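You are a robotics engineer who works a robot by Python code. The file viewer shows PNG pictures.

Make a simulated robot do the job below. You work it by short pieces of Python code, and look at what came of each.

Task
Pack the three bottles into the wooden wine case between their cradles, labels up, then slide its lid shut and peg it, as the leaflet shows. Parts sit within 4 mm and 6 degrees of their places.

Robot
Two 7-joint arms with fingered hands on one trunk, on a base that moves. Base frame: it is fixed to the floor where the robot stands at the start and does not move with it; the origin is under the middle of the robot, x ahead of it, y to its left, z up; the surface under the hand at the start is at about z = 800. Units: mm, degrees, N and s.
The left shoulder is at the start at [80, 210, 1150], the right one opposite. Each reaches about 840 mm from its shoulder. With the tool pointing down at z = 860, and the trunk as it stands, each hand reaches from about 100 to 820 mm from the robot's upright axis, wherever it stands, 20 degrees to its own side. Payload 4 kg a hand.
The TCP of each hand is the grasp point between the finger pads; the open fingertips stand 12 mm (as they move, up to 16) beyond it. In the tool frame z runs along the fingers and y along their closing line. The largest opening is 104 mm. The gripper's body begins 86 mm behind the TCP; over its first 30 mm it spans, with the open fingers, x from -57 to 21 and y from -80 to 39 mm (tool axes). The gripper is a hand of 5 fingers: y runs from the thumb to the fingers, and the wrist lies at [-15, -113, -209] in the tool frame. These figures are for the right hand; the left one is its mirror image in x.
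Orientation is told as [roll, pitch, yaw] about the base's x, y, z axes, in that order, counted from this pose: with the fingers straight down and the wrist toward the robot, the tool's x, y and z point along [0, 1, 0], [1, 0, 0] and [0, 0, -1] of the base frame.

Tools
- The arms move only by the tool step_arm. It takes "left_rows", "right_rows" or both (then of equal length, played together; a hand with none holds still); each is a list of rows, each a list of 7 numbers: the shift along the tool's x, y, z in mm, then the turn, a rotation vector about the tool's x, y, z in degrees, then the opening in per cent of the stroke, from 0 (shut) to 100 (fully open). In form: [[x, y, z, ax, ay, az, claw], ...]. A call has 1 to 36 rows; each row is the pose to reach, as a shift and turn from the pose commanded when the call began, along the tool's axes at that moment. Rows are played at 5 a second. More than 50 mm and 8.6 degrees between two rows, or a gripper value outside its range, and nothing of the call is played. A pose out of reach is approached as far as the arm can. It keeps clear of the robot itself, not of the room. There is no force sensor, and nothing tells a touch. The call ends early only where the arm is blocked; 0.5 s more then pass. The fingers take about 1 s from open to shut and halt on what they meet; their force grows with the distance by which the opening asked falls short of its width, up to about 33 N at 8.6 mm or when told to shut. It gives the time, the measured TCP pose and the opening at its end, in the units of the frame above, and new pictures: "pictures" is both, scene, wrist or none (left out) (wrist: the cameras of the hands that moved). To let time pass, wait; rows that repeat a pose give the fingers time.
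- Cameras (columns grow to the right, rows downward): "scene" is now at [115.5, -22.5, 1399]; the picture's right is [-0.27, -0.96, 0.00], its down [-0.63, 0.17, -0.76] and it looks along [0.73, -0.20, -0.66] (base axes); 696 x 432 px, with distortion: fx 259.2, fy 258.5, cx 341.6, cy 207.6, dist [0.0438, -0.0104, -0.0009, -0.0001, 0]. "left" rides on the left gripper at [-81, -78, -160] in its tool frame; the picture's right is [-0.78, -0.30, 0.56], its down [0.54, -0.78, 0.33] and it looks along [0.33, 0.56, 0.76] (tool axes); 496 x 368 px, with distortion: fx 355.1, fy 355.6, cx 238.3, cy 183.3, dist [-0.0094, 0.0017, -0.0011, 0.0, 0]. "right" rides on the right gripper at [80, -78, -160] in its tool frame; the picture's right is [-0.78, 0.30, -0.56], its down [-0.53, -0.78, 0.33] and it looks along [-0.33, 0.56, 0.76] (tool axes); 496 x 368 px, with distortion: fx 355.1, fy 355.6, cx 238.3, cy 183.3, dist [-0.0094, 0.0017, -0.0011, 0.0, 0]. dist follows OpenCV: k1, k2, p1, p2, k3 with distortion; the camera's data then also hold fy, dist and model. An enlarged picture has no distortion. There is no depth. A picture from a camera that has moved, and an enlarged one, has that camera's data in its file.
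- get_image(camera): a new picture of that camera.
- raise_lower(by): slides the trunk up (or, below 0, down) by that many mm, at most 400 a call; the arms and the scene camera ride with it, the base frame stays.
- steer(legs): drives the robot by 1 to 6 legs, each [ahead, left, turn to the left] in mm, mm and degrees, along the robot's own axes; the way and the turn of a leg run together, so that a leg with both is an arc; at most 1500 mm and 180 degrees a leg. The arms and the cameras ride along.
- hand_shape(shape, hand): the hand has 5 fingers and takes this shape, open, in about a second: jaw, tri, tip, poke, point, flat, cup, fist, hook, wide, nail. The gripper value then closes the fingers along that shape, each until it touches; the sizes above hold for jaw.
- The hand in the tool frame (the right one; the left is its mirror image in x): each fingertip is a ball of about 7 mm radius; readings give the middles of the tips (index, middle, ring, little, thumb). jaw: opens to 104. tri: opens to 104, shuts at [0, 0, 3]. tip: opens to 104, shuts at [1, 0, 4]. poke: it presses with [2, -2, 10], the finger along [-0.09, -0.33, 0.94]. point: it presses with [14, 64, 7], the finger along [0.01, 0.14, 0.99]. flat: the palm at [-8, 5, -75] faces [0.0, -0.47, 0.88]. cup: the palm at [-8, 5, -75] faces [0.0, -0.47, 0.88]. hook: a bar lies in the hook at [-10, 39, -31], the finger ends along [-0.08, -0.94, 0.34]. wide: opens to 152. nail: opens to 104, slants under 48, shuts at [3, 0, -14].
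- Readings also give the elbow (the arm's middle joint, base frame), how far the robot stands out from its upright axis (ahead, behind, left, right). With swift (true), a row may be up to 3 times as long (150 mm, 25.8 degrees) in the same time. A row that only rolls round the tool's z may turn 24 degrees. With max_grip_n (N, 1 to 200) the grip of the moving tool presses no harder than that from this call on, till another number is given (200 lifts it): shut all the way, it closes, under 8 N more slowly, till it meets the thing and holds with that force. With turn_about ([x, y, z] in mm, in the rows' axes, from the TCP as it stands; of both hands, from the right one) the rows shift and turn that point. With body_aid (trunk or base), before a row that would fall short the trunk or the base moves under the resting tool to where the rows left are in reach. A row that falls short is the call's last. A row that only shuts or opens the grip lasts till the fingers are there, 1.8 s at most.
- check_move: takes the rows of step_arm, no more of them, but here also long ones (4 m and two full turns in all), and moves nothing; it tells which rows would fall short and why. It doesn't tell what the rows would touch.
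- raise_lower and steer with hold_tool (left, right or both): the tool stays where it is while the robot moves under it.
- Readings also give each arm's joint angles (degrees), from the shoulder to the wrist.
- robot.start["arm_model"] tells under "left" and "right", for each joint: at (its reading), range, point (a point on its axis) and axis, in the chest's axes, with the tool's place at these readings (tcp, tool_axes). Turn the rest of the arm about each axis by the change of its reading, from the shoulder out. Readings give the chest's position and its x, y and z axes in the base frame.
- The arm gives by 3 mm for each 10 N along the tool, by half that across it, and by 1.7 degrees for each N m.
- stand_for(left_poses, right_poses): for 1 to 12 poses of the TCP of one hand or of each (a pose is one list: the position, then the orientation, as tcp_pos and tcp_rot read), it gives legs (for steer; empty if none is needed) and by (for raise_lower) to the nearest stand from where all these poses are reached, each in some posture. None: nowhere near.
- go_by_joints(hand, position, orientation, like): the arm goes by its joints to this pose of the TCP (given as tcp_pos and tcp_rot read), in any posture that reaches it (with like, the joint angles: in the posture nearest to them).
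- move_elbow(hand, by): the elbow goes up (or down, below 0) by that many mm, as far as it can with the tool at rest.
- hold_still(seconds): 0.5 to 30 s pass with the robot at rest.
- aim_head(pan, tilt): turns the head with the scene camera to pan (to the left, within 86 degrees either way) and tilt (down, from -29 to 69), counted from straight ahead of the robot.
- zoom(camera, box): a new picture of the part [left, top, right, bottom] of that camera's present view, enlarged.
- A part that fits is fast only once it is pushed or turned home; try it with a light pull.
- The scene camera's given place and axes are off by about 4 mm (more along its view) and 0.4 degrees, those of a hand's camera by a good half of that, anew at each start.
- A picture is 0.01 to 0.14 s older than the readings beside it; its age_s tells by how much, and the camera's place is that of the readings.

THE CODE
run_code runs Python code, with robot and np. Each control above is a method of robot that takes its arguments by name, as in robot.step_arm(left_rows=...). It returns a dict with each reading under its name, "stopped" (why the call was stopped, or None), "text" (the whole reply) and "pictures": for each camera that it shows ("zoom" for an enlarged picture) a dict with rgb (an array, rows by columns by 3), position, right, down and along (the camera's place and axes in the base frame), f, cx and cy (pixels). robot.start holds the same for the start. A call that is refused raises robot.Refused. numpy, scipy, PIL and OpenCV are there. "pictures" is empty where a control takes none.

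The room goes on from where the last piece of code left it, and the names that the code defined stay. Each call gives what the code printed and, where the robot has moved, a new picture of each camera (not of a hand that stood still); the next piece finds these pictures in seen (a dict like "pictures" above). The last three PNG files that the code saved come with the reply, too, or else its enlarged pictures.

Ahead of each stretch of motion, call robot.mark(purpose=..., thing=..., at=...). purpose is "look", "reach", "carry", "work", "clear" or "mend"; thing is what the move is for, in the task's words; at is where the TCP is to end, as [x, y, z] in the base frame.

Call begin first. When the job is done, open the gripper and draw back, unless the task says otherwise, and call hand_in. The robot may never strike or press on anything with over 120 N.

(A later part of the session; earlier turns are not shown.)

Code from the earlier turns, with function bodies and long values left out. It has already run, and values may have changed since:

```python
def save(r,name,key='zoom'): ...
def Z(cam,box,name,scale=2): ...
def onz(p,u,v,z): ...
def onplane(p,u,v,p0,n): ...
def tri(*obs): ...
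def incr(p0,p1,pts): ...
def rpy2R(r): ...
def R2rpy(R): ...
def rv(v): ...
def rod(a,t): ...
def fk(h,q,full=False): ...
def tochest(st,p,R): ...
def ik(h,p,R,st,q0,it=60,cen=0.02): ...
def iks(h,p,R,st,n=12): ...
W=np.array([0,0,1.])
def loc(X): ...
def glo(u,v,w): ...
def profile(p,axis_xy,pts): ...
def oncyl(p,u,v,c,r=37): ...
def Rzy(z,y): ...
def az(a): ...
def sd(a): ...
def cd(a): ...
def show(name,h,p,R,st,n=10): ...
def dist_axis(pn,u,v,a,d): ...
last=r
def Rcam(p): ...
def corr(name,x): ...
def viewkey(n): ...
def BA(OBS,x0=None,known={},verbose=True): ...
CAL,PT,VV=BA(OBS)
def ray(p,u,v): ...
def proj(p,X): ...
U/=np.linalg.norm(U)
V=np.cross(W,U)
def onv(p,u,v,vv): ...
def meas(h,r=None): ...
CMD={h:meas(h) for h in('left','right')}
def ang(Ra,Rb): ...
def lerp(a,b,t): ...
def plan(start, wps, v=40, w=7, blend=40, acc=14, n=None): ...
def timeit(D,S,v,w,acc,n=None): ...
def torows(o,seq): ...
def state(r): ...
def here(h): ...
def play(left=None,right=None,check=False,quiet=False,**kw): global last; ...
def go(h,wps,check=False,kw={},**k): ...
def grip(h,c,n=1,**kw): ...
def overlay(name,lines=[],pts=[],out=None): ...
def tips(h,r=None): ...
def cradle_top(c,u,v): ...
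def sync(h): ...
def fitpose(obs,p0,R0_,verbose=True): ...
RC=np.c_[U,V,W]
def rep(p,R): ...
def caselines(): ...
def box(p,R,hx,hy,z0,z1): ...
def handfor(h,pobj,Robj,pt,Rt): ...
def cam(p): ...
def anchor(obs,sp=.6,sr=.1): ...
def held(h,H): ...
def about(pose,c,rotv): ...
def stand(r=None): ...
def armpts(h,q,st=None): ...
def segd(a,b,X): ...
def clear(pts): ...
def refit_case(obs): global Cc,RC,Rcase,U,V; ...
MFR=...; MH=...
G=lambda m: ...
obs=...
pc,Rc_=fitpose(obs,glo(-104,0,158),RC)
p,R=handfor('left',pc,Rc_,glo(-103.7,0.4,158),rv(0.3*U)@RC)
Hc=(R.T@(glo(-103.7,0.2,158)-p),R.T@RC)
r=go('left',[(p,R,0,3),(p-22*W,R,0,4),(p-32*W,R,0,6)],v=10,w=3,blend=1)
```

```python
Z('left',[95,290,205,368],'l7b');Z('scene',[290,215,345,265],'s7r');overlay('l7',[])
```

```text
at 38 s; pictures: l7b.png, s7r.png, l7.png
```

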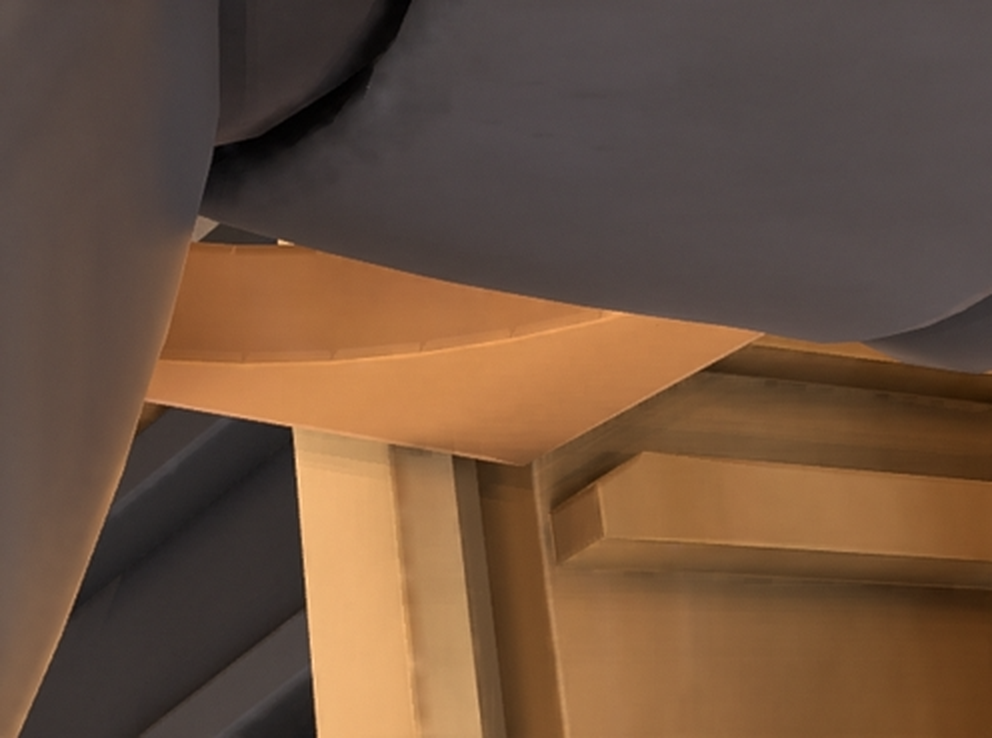

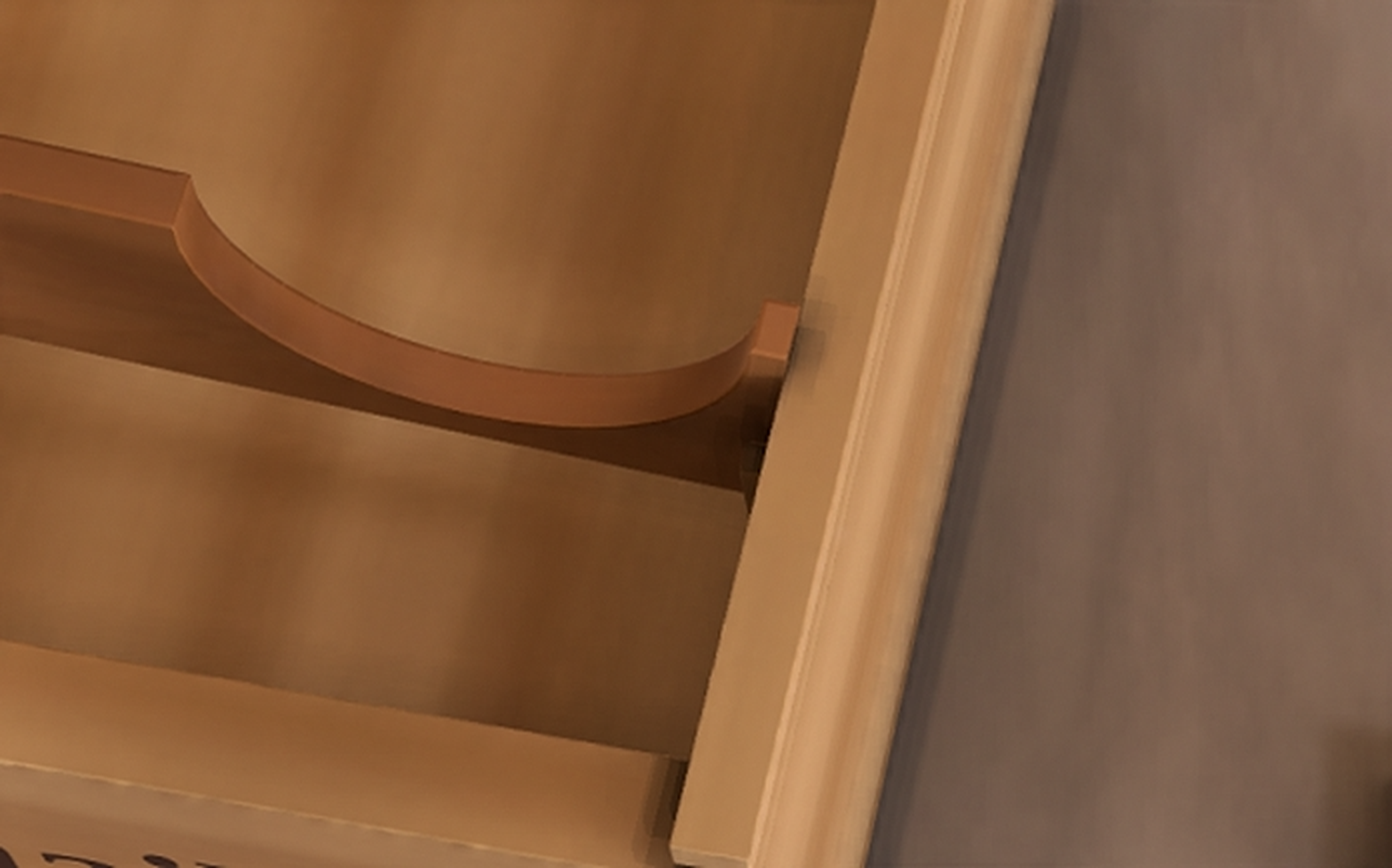

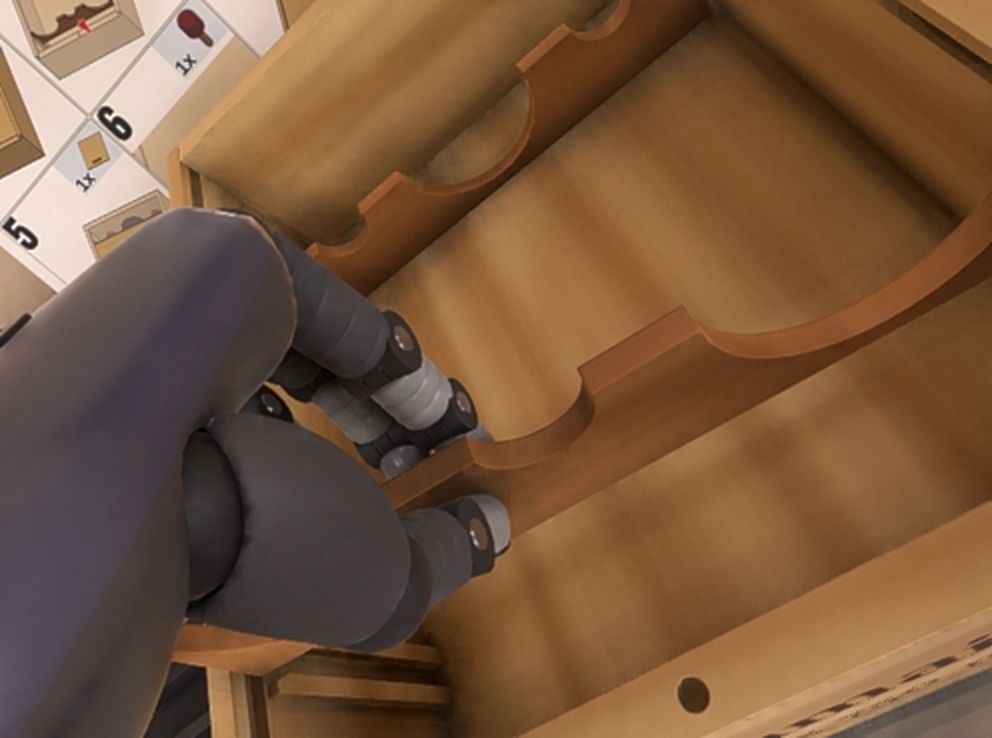

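```python
anchor([(G(MH),'s7',626,589),(G(MFR),'s7',1129,694),(glo(-170.4,-122.8,110.2),'s7',1088,688),(glo(-170.4,-133,0),'s7',1158,821)])
anchor([(G(MH),'l7',693,695),(glo(170.4,122.8,110.2),'l7',177,147),(glo(107.7,37.5,53),'l7',398,171),(glo(107.7,-37.5,53),'l7',516,65),(glo(-114.7,117.8,97.4),'l7b',606,540),(glo(-114.7,122.8,97.4),'l7b',558,567)],sp=1.5,sr=.25)
obs=[((4,-122.2,0),'s7r',799,305),((-4,-122.2,0),'s7r',788,357),((4,-42.5,0),'s7r',190,175),((-4,-42.5,0),'s7r',174,229),((4,-15.5,0),'s7',745,327),((4,15.5,0),'s7',628,305),
((4,15.5,0),'l7',465,436),((4,-15.5,0),'l7',577,368),((4,-42.5,0),'l7',682,305),((-4,-42.5,0),'l7',700,328),((-4,-15.5,0),'l7',591,394),((-4,122.2,-45),'l7b',528,465)]
pc,Rc_=fitpose(obs,glo(-104,0,130),RC);rep(pc,Rc_)
for a in(122.2,-122.2): print(loc(pc+Rc_@[0,a,-45]),loc(pc+Rc_@[0,a,0]))
p,R=meas('left')
go('left',[(p-80*W,R,0)],check=True)
```

```text
anchor [-0.38, -0.3, 0.25, -0.03, -0.05, 0.02] [ 2.4  0.9 -1.3 -1.6 -1.4 -2.9 -0.1  3.6]
anchor [-0.03, -0.87, 0.7, 0.09, 0.06, 0.06] [ 0.8  0.7  3.4 -0.4 -2.7 -0.4 -1.5  0.4 -0.3 -1.   0.2  0.7]
res [2, -1, -1, 3, 3, -1, 0, 0, 0, -1, -1, -4, -2, 1, -1, 1, 1, 0, 1, 4, -1, 3, 0, 0]
loc [-103.5   -2.5  130.7] rot(u,v,w) [5.76, 0.21, -0.27]
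[-103.1  123.6   98.2] [-102.9  119.1  143. ]
[-104.3 -119.5   73.6] [-104.1 -124.   118.4]
5 rows; every row is in reach
left fingertips at the last pose, as now bent (base frame): [[621.0, -139.0, 834.0], [625.0, -122.0, 834.0], [622.0, -105.0, 839.0], [628.0, -91.0, 851.0], [605.0, -129.0, 833.0]]
at 38 s; pictures: scene
```

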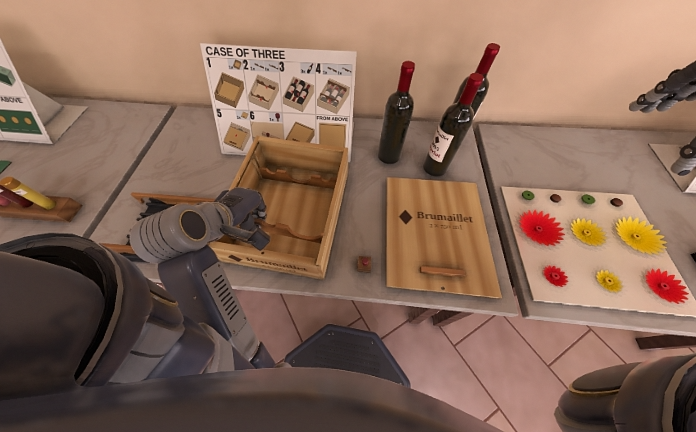

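```python
robot.mark(purpose='mend',thing='near lower cradle',at=glo(-102,27,126).tolist())
pm,Rm=meas('left')
Hc=(Rm.T@(pc-pm),Rm.T@Rc_)
def handH(H,pt,Rt): R=Rt@H[1].T;return pt-R@H[0],R
Rt=rv(0.8*U)@RC;pt=glo(-103.7,122.0,99)-Rt@[0,122.2,-45]
p,R=handH(Hc,pt,Rt)
r=go('left',[(pm+1*W,Rm,0,5),(p,R,0,5)],v=10,w=3,blend=1);print(r['left_fingertips'])
rep(*held('left',Hc))
Z('left',[95,290,205,368],'l7b');Z('scene',[260,200,345,265],'s7r');overlay('s7r',box(*held('left',Hc),4,122.2,0,-45))
```

```text
!! ["left joints allow a turn about the tool's z of: [240.0, -110.0]"]
left p [ 613.4 -129.3  925.7] loc [-102.1   28.5  125.2] rpy [-3.4, -4.9, -14.5] w 1.1 | err [ 1.1  0.3 -0.4] [-0.21, -0.31, -0.35] 
   q [72.5, -11.7, -40.5, 140.2, 18.6, -97.4, -27.9] elb [302.8, -168.8, 913.6]
right p [ 580.7 -744.6 1179.4] loc [   3.4 -578.5  378.9] rpy [0.1, 0.1, -12.3] w 103.7 | err [-0.3 -1.6 -0.9] [0.1, -0.02, -0.0] 
   q [62.6, 79.3, -31.3, 101.9, 68.0, -115.3, 17.8] elb [330.6, -802.4, 1133.1]
t 39.4 stopped None chest [230.4, -299.2, 1204.2]
[[-5.9, 7.3, 3.9], [10.4, 7.9, 3.7], [27.0, -0.1, -0.8], [42.7, 3.7, -11.8], [-0.1, -9.3, 2.2]]
loc [-103.    -0.2  141.9] rot(u,v,w) [0.66, -0.35, -0.35]
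at 39 s; pictures: scene, left, l7b.png, s7r.png
```

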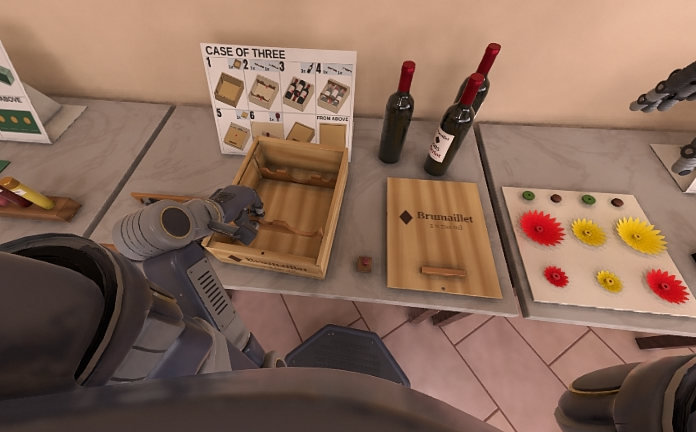

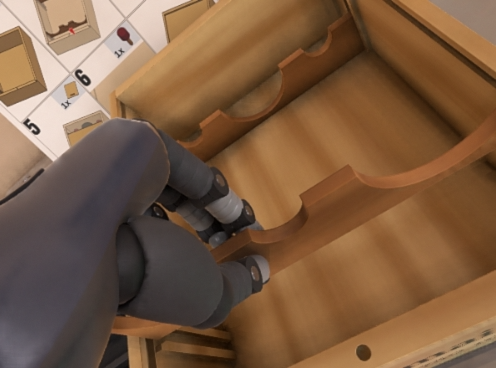

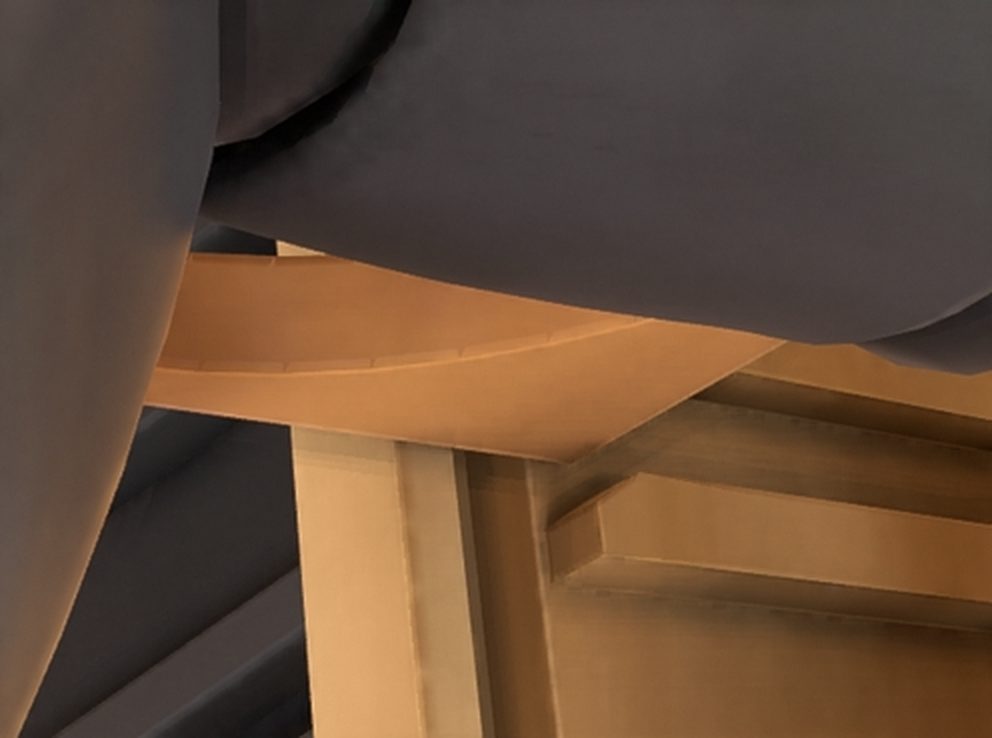

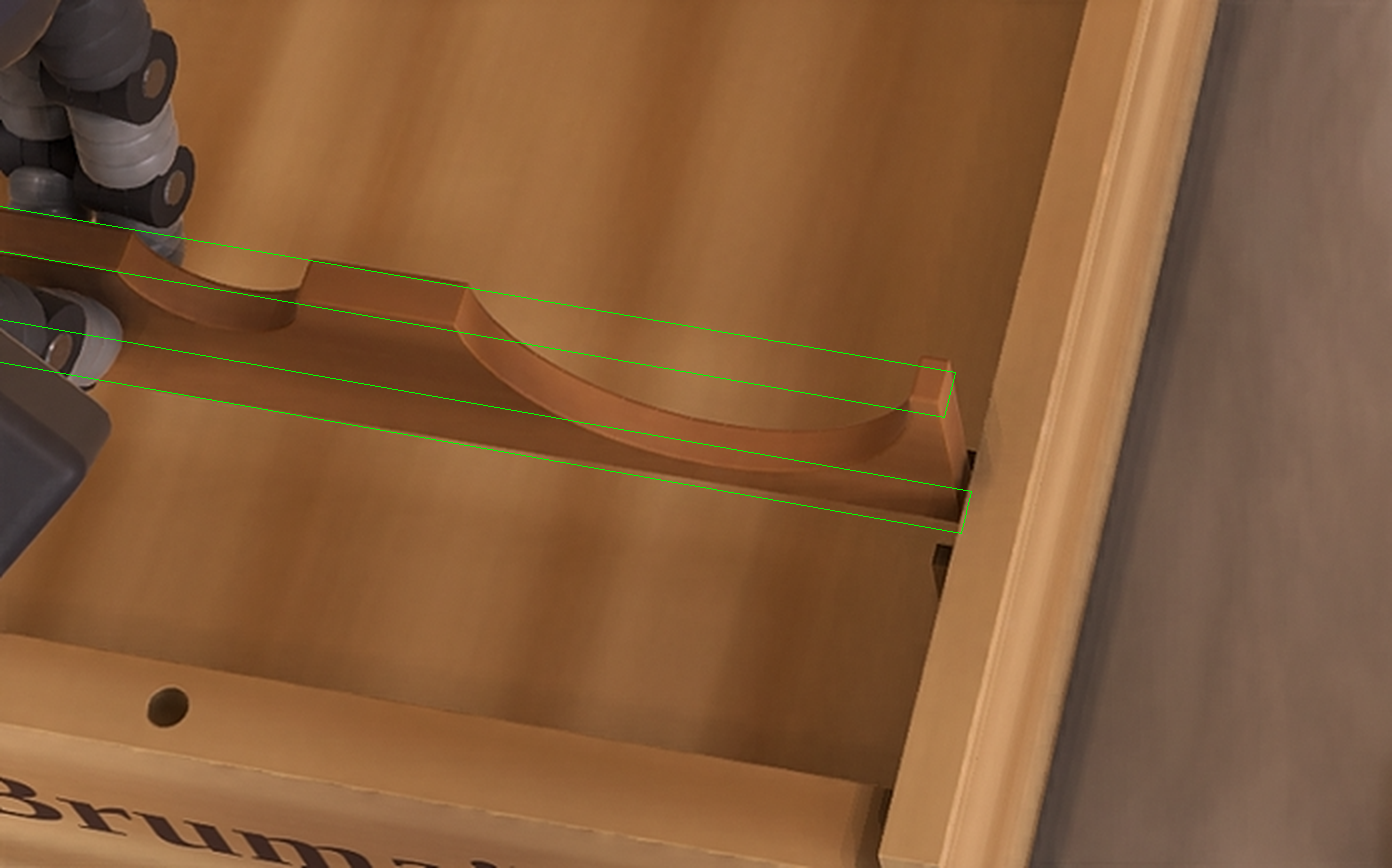

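```python
robot.mark(purpose='carry',thing='near lower cradle',at=glo(-102,28,38).tolist())
p,R=about(CMD['left'],glo(-103.7,0,97),0.5*U)
p=p+0.3*V-0.5*U
r=go('left',[(p-6*W,R,0,3),(p-18*W,R,0,5)],v=10,w=3,blend=1);print(r['left_fingertips'])
rep(*held('left',Hc))
Z('left',[95,290,205,368],'l7b');Z('scene',[260,200,345,265],'s7r');overlay('s7r',box(*held('left',Hc),4,122.2,0,-45))
```

```text
!! ["left joints allow a turn about the tool's z of: [240.0, -110.0]"]
left p [ 614.4 -128.8  908.6] loc [-101.2   29.2  108.1] rpy [-2.9, -4.5, -14.4] w 1.3 | err [2.6 0.7 0.2] [-0.12, 0.07, -0.21] 
   q [71.5, -17.2, -37.8, 138.6, 16.8, -92.7, -33.5] elb [287.5, -194.9, 923.2]
right p [ 580.6 -744.9 1179.2] loc [   3.4 -578.9  378.7] rpy [0.1, 0.1, -12.3] w 103.7 | err [-0.4 -1.9 -1.1] [0.1, -0.02, -0.0] 
   q [62.6, 79.3, -31.3, 101.9, 67.9, -115.3, 17.8] elb [330.6, -802.4, 1133.1]
t 40.8 stopped None chest [230.2, -299.5, 1204.3]
[[-7.2, 6.7, 3.9], [11.3, 6.4, 4.1], [27.0, -0.1, -0.8], [42.7, 3.7, -11.8], [-0.1, -9.3, 2.2]]
loc [-102.     0.4  124.6] rot(u,v,w) [1.17, 0.04, -0.21]
at 41 s; pictures: scene, left, l7b.png, s7r.png
```

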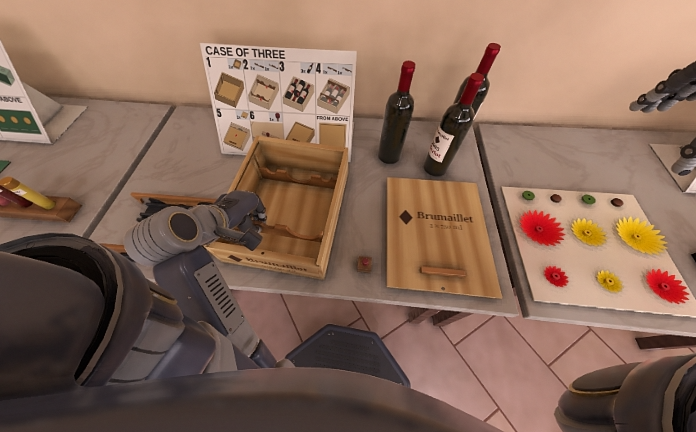

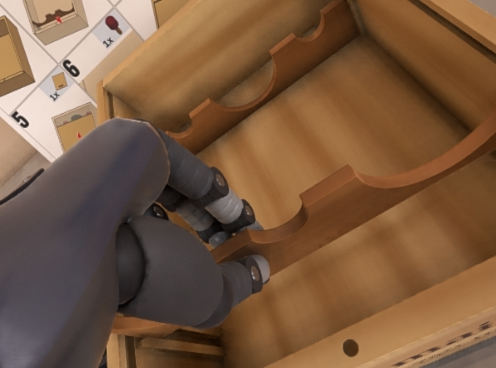

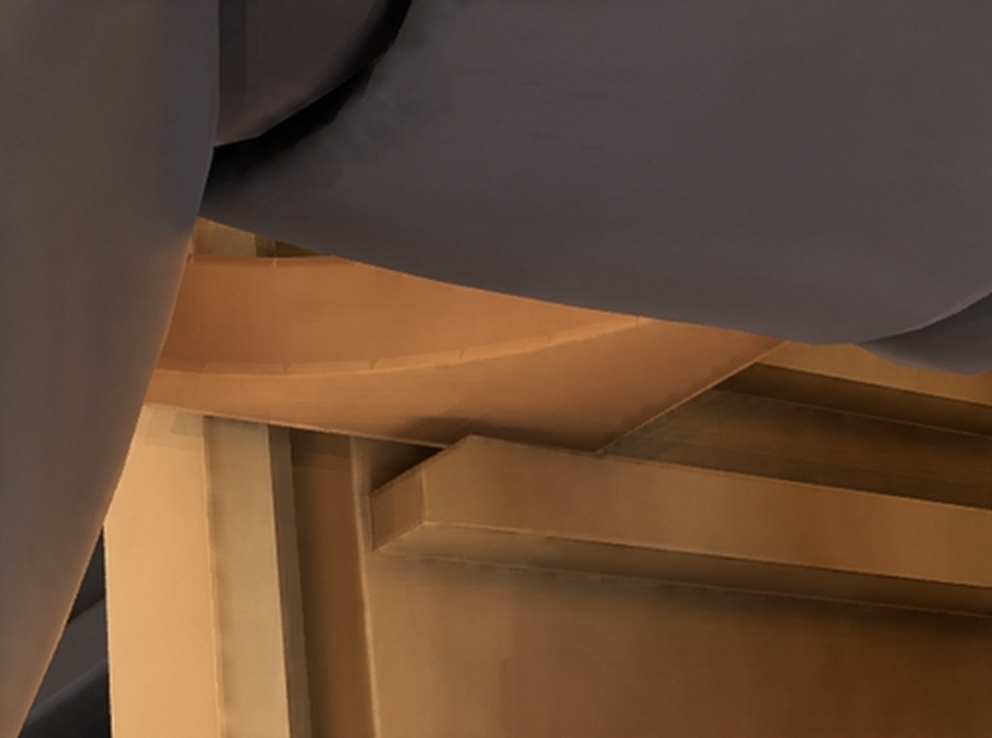

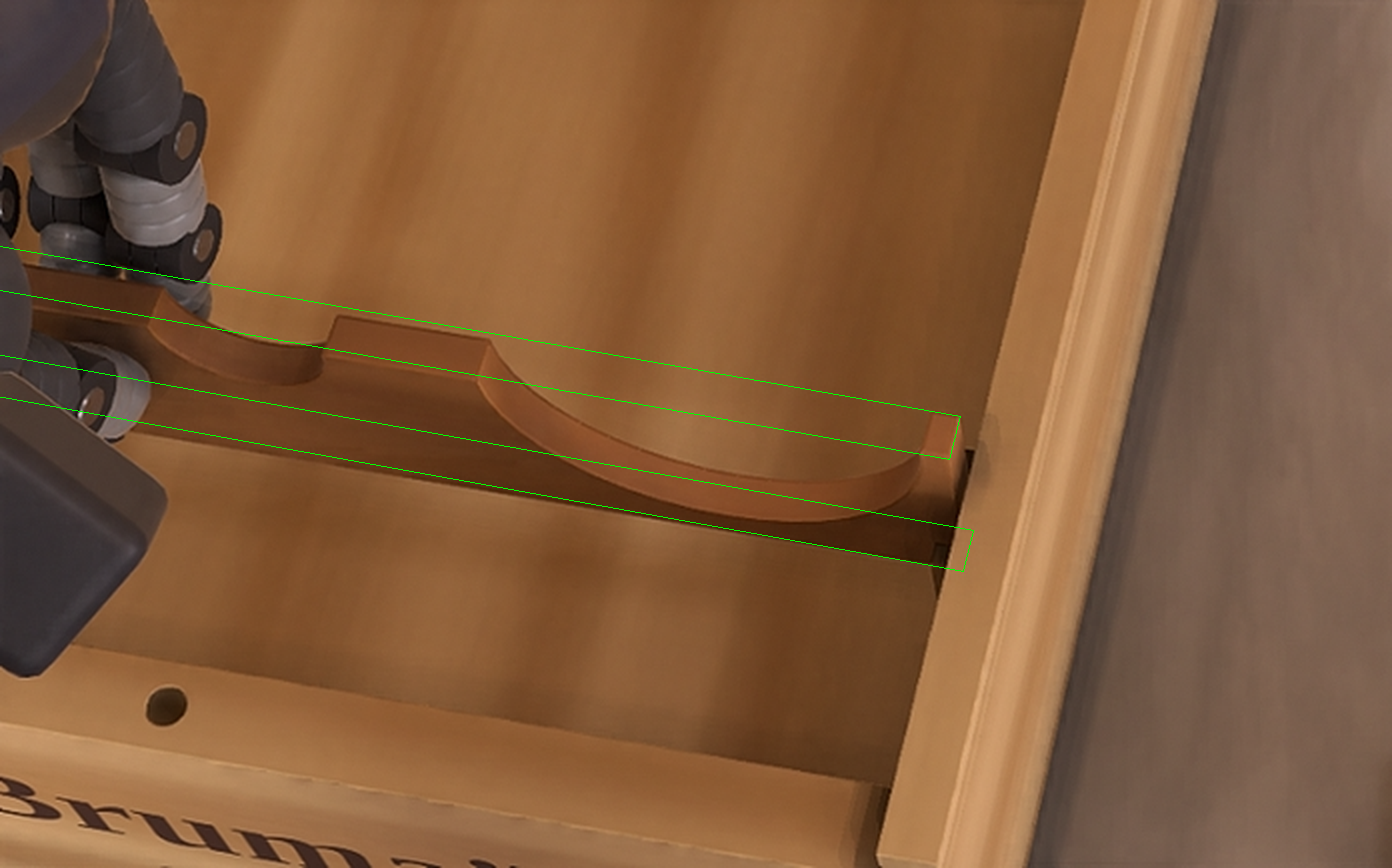

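```python
p,R=CMD['left']
r=go('left',[(p-62*W,R,0,11),(p-71*W,R,0,5)],v=12,w=3,blend=4);print(r['left_fingertips'])
Z('left',[120,20,496,368],'l7');Z('scene',[190,185,350,285],'s7')
for n in('l7','s7'): overlay(n,box(glo(-103.7,0,53),RC,4,122.2,0,-45))
```

```text
!! ["left joints allow a turn about the tool's z of: [70.0, -120.0]"]
left p [ 612.8 -131.7  837.2] loc [-102.2   26.    36.7] rpy [-2.6, -4.6, -14.4] w 2.0 | err [ 1.  -2.2 -0.2] [0.15, -0.1, -0.19] 
   q [70.3, -29.1, -29.9, 129.0, 18.4, -76.6, -48.5] elb [257.8, -239.3, 949.9]
right p [ 580.4 -744.9 1179.2] loc [   3.2 -578.9  378.7] rpy [0.1, 0.1, -12.3] w 103.7 | err [-0.6 -1.9 -1.1] [0.1, -0.02, -0.0] 
   q [62.6, 79.2, -31.4, 101.9, 67.9, -115.3, 17.8] elb [330.6, -802.4, 1133.1]
t 42.9 stopped None chest [230.0, -299.5, 1204.5]
[[-4.9, 7.0, 3.8], [9.7, 6.8, 3.9], [27.0, -0.1, -0.8], [42.7, 3.7, -11.8], [-0.1, -9.3, 2.2]]
at 43 s; pictures: scene, left, l7.png, s7.png
```

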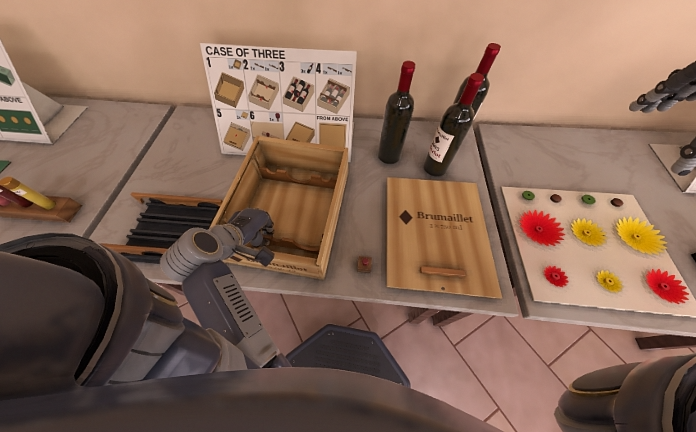

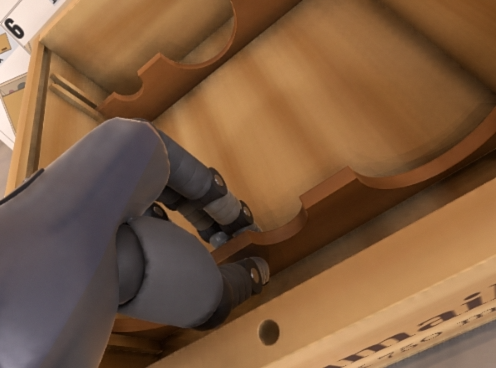

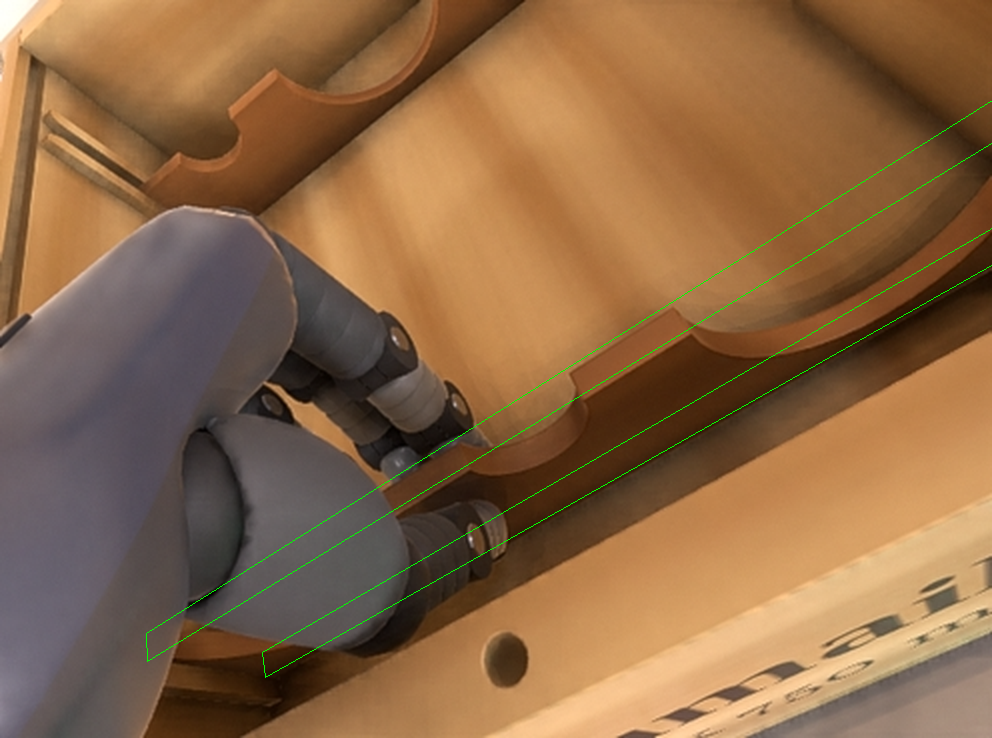

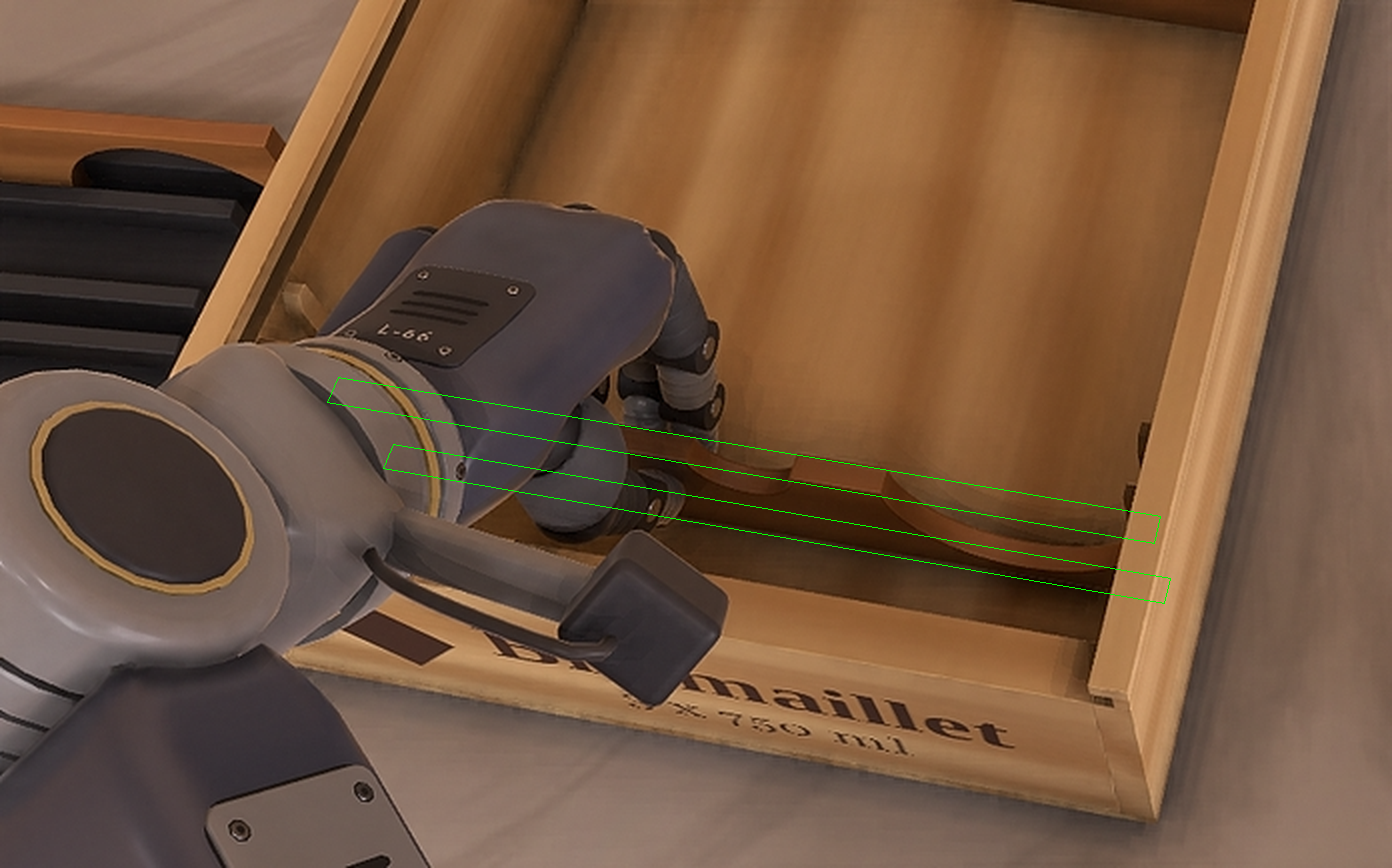

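```python
def Rside(h,a,pitch=0):
    # hand comes from azimuth a, index finger up
    z=-az(a)*cd(pitch)-W*sd(pitch);y=az(a+90) if h=='right' else az(a-90)
    return Rzy(z,y)
def sim(h,seq,q0=None,st=None,cen=0.02,every=3):
    st=st or stand();q=np.array(q0 if q0 is not None else last[h+'_joint angles'],float)
    for i,(p,R,c) in enumerate(seq):
        q,e,pts=ik(h,p,R,st,q,it=14,cen=cen)
        if i%every==0 or i==len(seq)-1 or e>3: print(i,np.round(q),'e%.0f'%e,'elb',np.round(pts[3]),'clr',clear(pts))
    return q
B1=np.array([*PT['b1'][:2],800.5]);B2=np.array([*PT['b2'][:2],800.5]);B3=np.array([*PT['b3'][:2],800.5])
HO=np.array([700,-385,945.]);aL=88;TILT=46
RL=Rside('left',aL);pL=HO+116*W
pre=pL-RL[:,2]*130
p,R=CMD['left']
wl=[(p+45*W+3*U,R,14,25),(p+130*W+30*U,R,30),(pre,RL,100)]
sl=plan(here('left'),wl,blend=60);q=sim('left',sl)
RR_=Rzy(-V*sd(TILT)-W*cd(TILT),V)
s2=plan((pre,RL,100),[(pL,RL,100)]);q=sim('left',s2,q)
s3=plan((pL,RL,100),[(glo(-33,-70,190),RR_,0),(glo(-33,-80,54),RR_,0)]);q=sim('left',s3,q)
play(left=sl+s2+s3,check=True)
RN=Rside('right',190);pN=B1+268*W
sr=plan(here('right'),[(pN-RN[:,2]*120+30*W,RN,70),(pN,RN,60)],blend=60);q=sim('right',sr)
RH=Rside('right',190+135-26.4);sr2=plan((pN,RN,0),[(pN+60*W,RN,0),(HO+268*W,RH,0)]);q=sim('right',sr2,q)
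play(right=sr+sr2,check=True)
```

```text
0 [ 65. -26. -27. 130.  18. -78. -43.] e0 elb [ 254. -224.  943.] clr 160
3 [ 56.  -0. -32. 138.  19. -99. -15.] e0 elb [ 330. -116.  905.] clr 184
6 [  60.   15.  -32.  132.   43. -103.    8.] e0 elb [385. -57. 911.] clr 159
9 [ 64.  15. -32. 125.  59. -96.  17.] e0 elb [380. -58. 910.] clr 157
12 [ 62.  10. -29. 119.  70. -86.  22.] e0 elb [367. -78. 906.] clr 142
15 [ 56.   4. -27. 113.  79. -75.  25.] e0 elb [ 348. -102.  904.] clr 122
17 [ 53.   2. -26. 112.  82. -71.  26.] e0 elb [ 342. -108.  904.] clr 116
0 [ 51.   2. -26. 112.  81. -70.  26.] e0 elb [ 339. -109.  904.] clr 116
3 [ 39.   0. -34. 114.  70. -52.  31.] e0 elb [ 332. -108.  905.] clr 113
5 [ 35.   1. -38. 113.  65. -46.  35.] e0 elb [ 338. -104.  904.] clr 111
0 [ 35.   1. -37. 114.  62. -47.  38.] e0 elb [ 337. -104.  904.] clr 114
3 [ 36.   3. -36. 123.  42. -64.  65.] e0 elb [ 347. -100.  904.] clr 141
6 [ 36.  15. -37. 128.  34. -88.  89.] e0 elb [403. -75. 911.] clr 135
9 [  42.   33.  -46.  124.   43. -107.  112.] e0 elb [477. -23. 947.] clr 96
12 [  54.   63.  -69.  116.   72. -102.  137.] e0 elb [ 535.   79. 1063.] clr 180
15 [ 56.  75. -91. 108.  81. -86. 141.] e0 elb [ 545.  105. 1129.] clr 230
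18 [ 57.  65. -99. 104.  70. -81. 138.] e0 elb [ 531.   95. 1082.] clr 176
43 rows; every row is in reach
left fingertips at the last pose, as now bent (base frame): [[663.0, -251.0, 847.0], [648.0, -247.0, 847.0], [631.0, -245.0, 854.0], [619.0, -231.0, 860.0], [655.0, -260.0, 860.0]]
0 [  71.   85.  -42.  102.   78. -103.   23.] e0 elb [ 282. -819. 1165.] clr 625
3 [ 77.  85. -51. 110.  78. -86.  42.] e0 elb [ 251. -819. 1164.] clr 612
6 [ 74.  74. -57. 120.  61. -76.  66.] e0 elb [ 264. -808. 1113.] clr 550
9 [ 65.  58. -65. 126.  30. -72.  89.] e0 elb [ 299. -770. 1041.] clr 465
12 [ 48.  35. -66. 124.  -8. -68. 105.] e0 elb [ 327. -675.  955.] clr 366
15 [ 20.  22. -52. 111. -45. -62. 134.] e0 elb [ 340. -589.  923.] clr 262
18 [ -7.  33. -31.  81. -59. -56. 156.] e0 elb [ 407. -545.  943.] clr 186
20 [-16.  36. -18.  72. -65. -51. 159.] e0 elb [ 420. -517.  950.] clr 173
0 [-19.  36. -12.  73. -66. -49. 156.] e0 elb [ 420. -506.  950.] clr 180
3 [-25.  35.   2.  87. -46. -41. 127.] e0 elb [ 412. -486.  947.] clr 227
6 [-14.  30.  -1.  98.   1. -38.  90.] e0 elb [ 394. -519.  935.] clr 266
9 [  1.  32.  -9. 100.  42. -47.  64.] e0 elb [ 397. -558.  939.] clr 305
12 [  9.  37. -11.  95.  70. -61.  49.] e0 elb [ 415. -584.  955.] clr 329
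15 [ 11.  45. -13.  85.  89. -75.  41.] e0 elb [ 442. -605.  979.] clr 346
18 [ 12.  52. -17.  76. 102. -84.  36.] e0 elb [ 464. -618. 1005.] clr 360
19 [ 12.  53. -19.  75. 104. -85.  35.] e0 elb [ 467. -621. 1009.] clr 363
41 rows; every row is in reach
right fingertips at the last pose, as now bent (base frame): [[748.0, -354.0, 1219.0], [749.0, -353.0, 1202.0], [750.0, -357.0, 1185.0], [758.0, -374.0, 1170.0], [646.0, -411.0, 1213.0]]
at 43 s; pictures: scene
```

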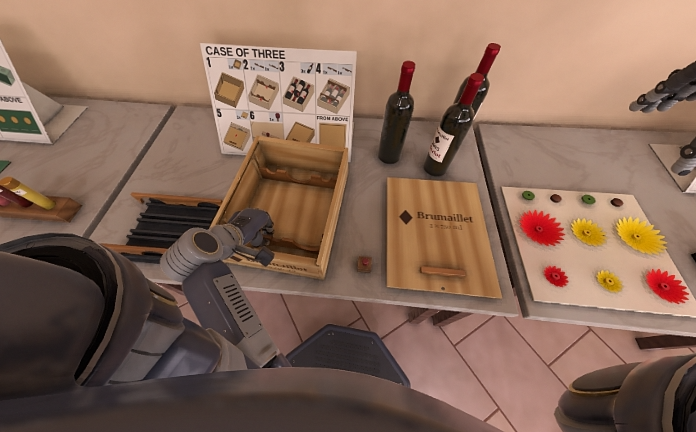

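```python
robot.mark(purpose='clear',thing='near lower cradle',at=glo(-100,26,160).tolist())
p,R=CMD['left']
play(left=[(p+1*U,R,14)],quiet=True)
sl=plan(here('left'),wl,blend=60)
sync('right')
pN=B1+268*W-RN@[0,-1.5,0.5]
sr=plan(here('right'),[(pN-RN[:,2]*120+25*W,RN,65),(pN-RN[:,2]*45,RN,60,25)],blend=60)
robot.mark(purpose='reach',thing='first bottle',at=pN.tolist())
r=play(left=sl,right=sr)
Z('right',[60,60,400,368],'r8');Z('scene',[200,40,500,290],'s8')
def bottle_lines(p,a,n=None):
    a=np.array(a,float);e1=np.cross(a,[0.3,0.5,0.1]);e1/=np.linalg.norm(e1);e2=np.cross(a,e1);T=np.linspace(0,2*np.pi,33)
    return [[p+a*s+r*(np.cos(t)*e1+np.sin(t)*e2) for t in T] for s,r in[(0,36.5),(67.5,36.7),(166.5,36.7),(240,14.5),(298.4,14.5)]]
overlay('r8',bottle_lines(B1,W),tips('right'));overlay('s8',bottle_lines(B1,W)+box(glo(-103.7,0,53),RC,4,122.2,0,-45),tips('right')+tips('left'))
```

```text
!! ["left joints allow a turn about the tool's z of: [70.0, -120.0]"]
!! ["left joints allow a turn about the tool's z of: [180.0, -180.0]", "right joints allow a turn about the tool's z of: [220.0, -220.0]"]
left p [ 704.7 -255.7 1062.1] loc [ 15.1 -74.3 261.6] rpy [-90.1, 0.0, -2.3] w 96.3 | err [ 0.2 -0.6  1.1] [-0.1, 0.0, -0.3] 
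   q [60.4, 2.6, -33.4, 112.7, 82.7, -71.2, 26.2] elb [341.5, -107.2, 905.2]
right p [ 862.2 -493.1 1067.5] loc [ 221.7 -270.5  267. ] rpy [90.0, 0.0, -79.9] w 63.2 | err [-0.2  1.3 -1. ] [-0.0, 0.0, 0.1] 
   q [7.7, 35.6, -53.2, 85.3, -53.0, -64.3, 162.2] elb [411.7, -590.5, 953.8]
t 48.7 stopped None chest [232.6, -298.5, 1203.9]
at 50 s; pictures: scene, right, left, r8.png, s8.png
```

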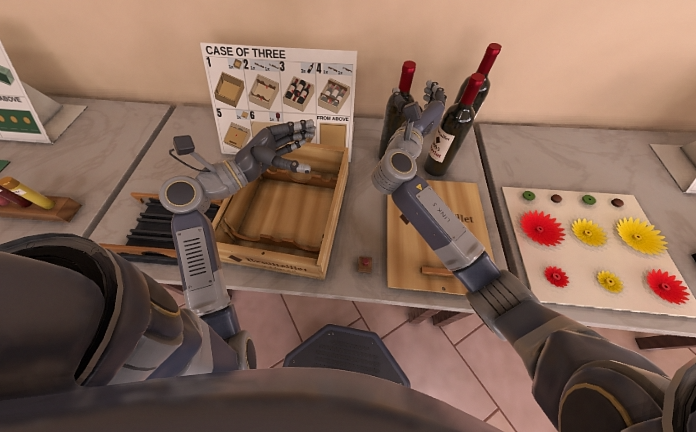

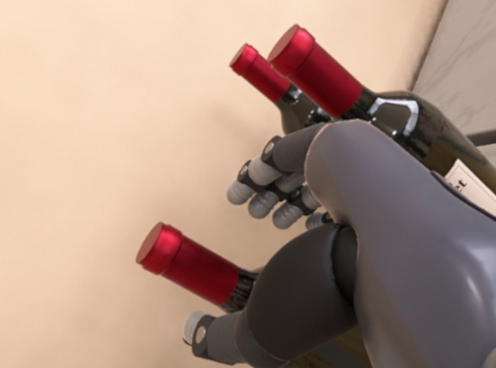

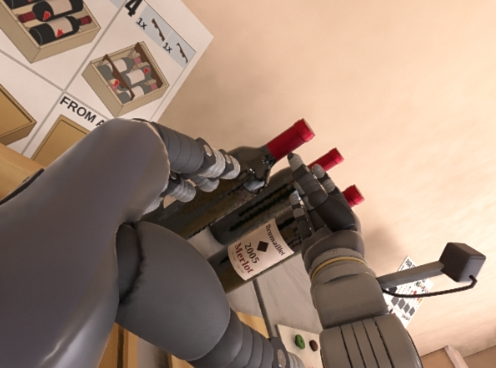

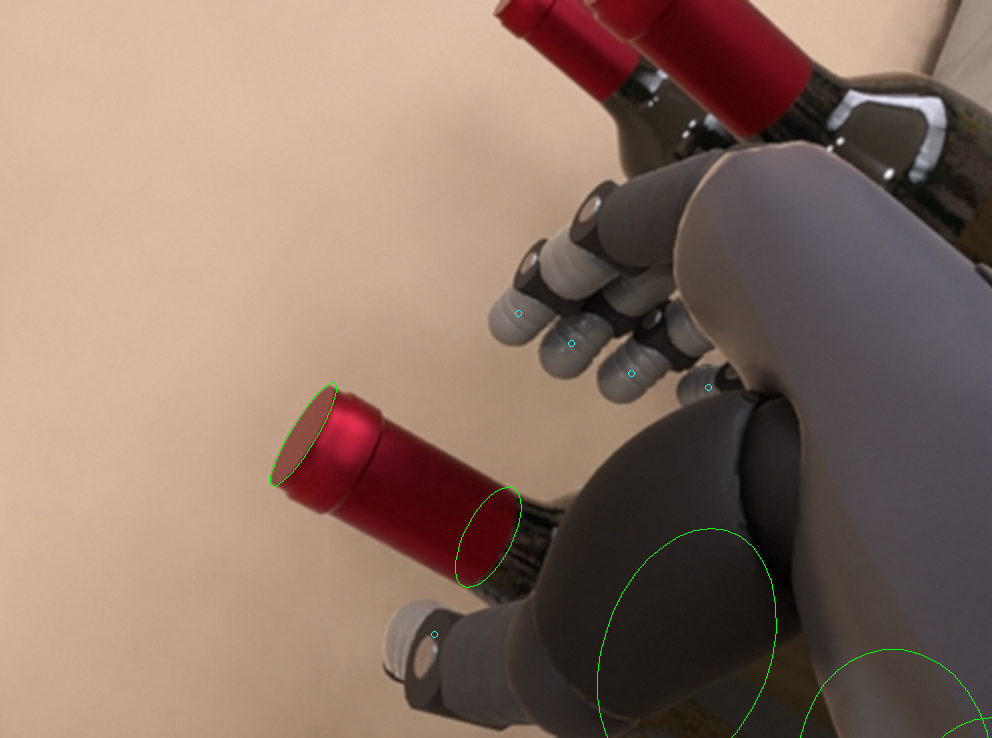

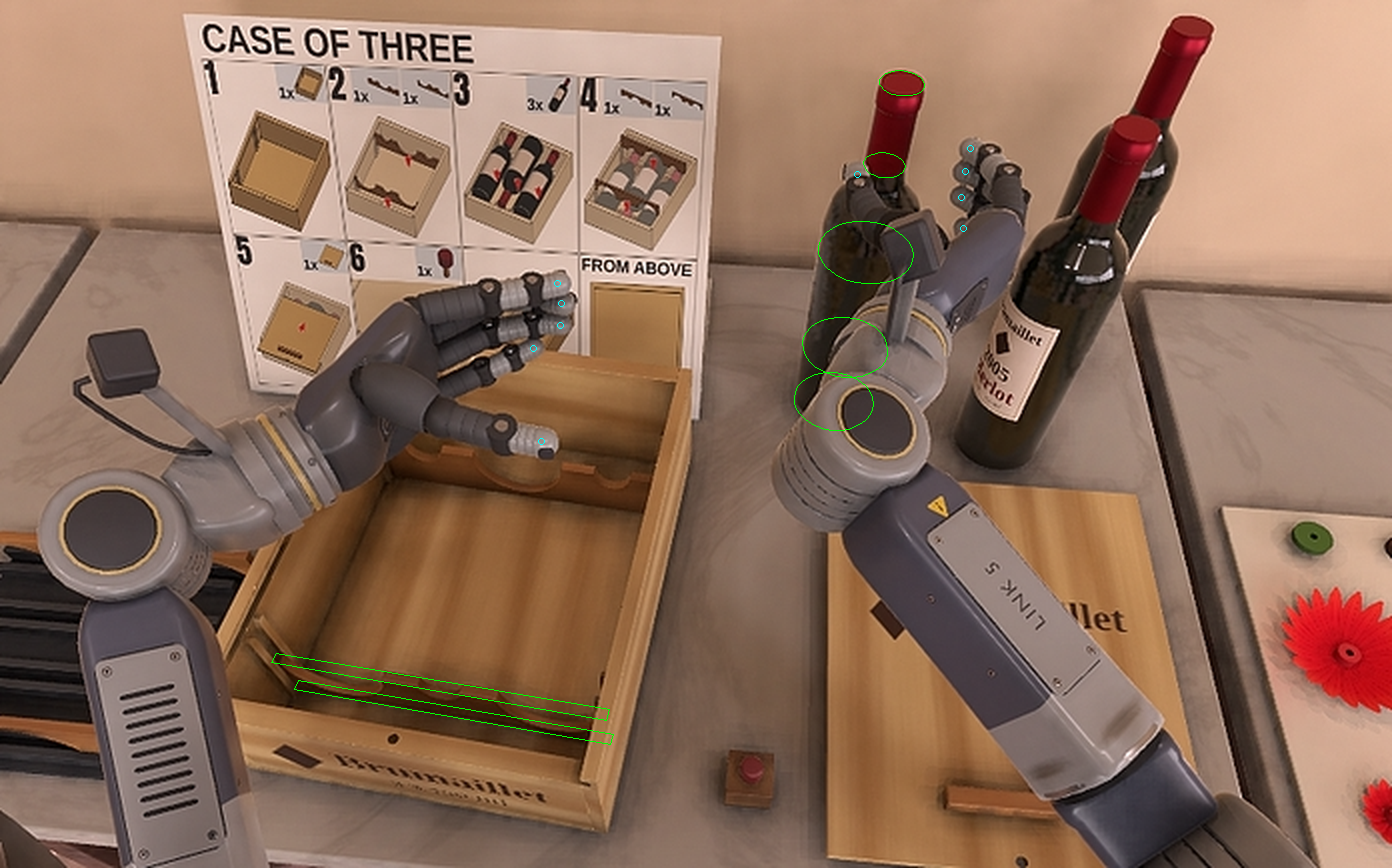

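```python
sync('right')
go('right',[(pN,RN,42)],v=20,kw=dict(quiet=True))
r=grip('right',0,max_grip_n=200);print(r['right_fingertips'])
robot.mark(purpose='carry',thing='first bottle',at=(HO+268*W).tolist())
r=go('right',[(pN+35*W,RN,0)],v=15,acc=8);print(r['right_fingertips'])
Z('right',[60,60,400,368],'r8');Z('scene',[340,30,500,200],'s8')
overlay('r8',bottle_lines(B1+35*W,W),tips('right'));overlay('s8',bottle_lines(B1+35*W,W),tips('right'))
```

```text
!! ["right joints allow a turn about the tool's z of: [220.0, -230.0]"]
!! ["right joints allow a turn about the tool's z of: [220.0, -230.0]"]
left p [ 704.8 -255.5 1062.1] loc [ 15.2 -74.1 261.6] rpy [-90.1, 0.0, -2.3] w 96.3 | err [ 0.3 -0.4  1.1] [-0.1, 0.0, -0.3] 
   q [60.4, 2.5, -33.4, 112.7, 82.7, -71.3, 26.1] elb [340.8, -107.2, 903.2]
right p [ 907.8 -483.5 1068.1] loc [ 264.  -251.   267.6] rpy [90.0, -0.3, -79.9] w 21.8 | err [ 1.1  3.1 -0.4] [-0.3, -0.05, 0.1] 
   q [2.5, 43.2, -51.7, 73.7, -51.0, -63.0, 166.8] elb [446.2, -586.1, 976.0]
t 54.6 stopped None chest [233.0, -298.4, 1204.4]
[[5.2, 19.7, 3.3], [-11.0, 20.3, 3.8], [-27.8, 19.5, -0.5], [-40.6, 17.0, -11.7], [0.8, -17.3, 2.1]]
!! ["right joints allow a turn about the tool's z of: [220.0, -210.0]"]
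left p [ 705.8 -256.  1062.3] loc [ 16.3 -74.3 261.8] rpy [-90.1, 0.1, -2.3] w 96.3 | err [ 1.3 -0.9  1.3] [-0.1, 0.1, -0.3] 
   q [60.5, 2.4, -33.3, 112.8, 82.7, -71.4, 26.1] elb [340.8, -107.2, 903.2]
right p [ 908.8 -485.8 1105.5] loc [ 265.4 -253.   305. ] rpy [89.9, 0.0, -79.8] w 21.4 | err [2.1 0.8 2. ] [-0.02, 0.1, 0.2] 
   q [1.9, 45.9, -49.2, 77.2, -46.8, -64.7, 160.6] elb [461.7, -586.1, 986.5]
t 56.6 stopped None chest [234.5, -299.2, 1204.4]
[[4.7, 20.6, 4.2], [-11.0, 20.3, 3.8], [-27.8, 19.5, -0.5], [-42.7, 16.9, -12.2], [0.2, -17.3, 2.0]]
at 57 s; pictures: scene, right, r8.png, s8.png
```

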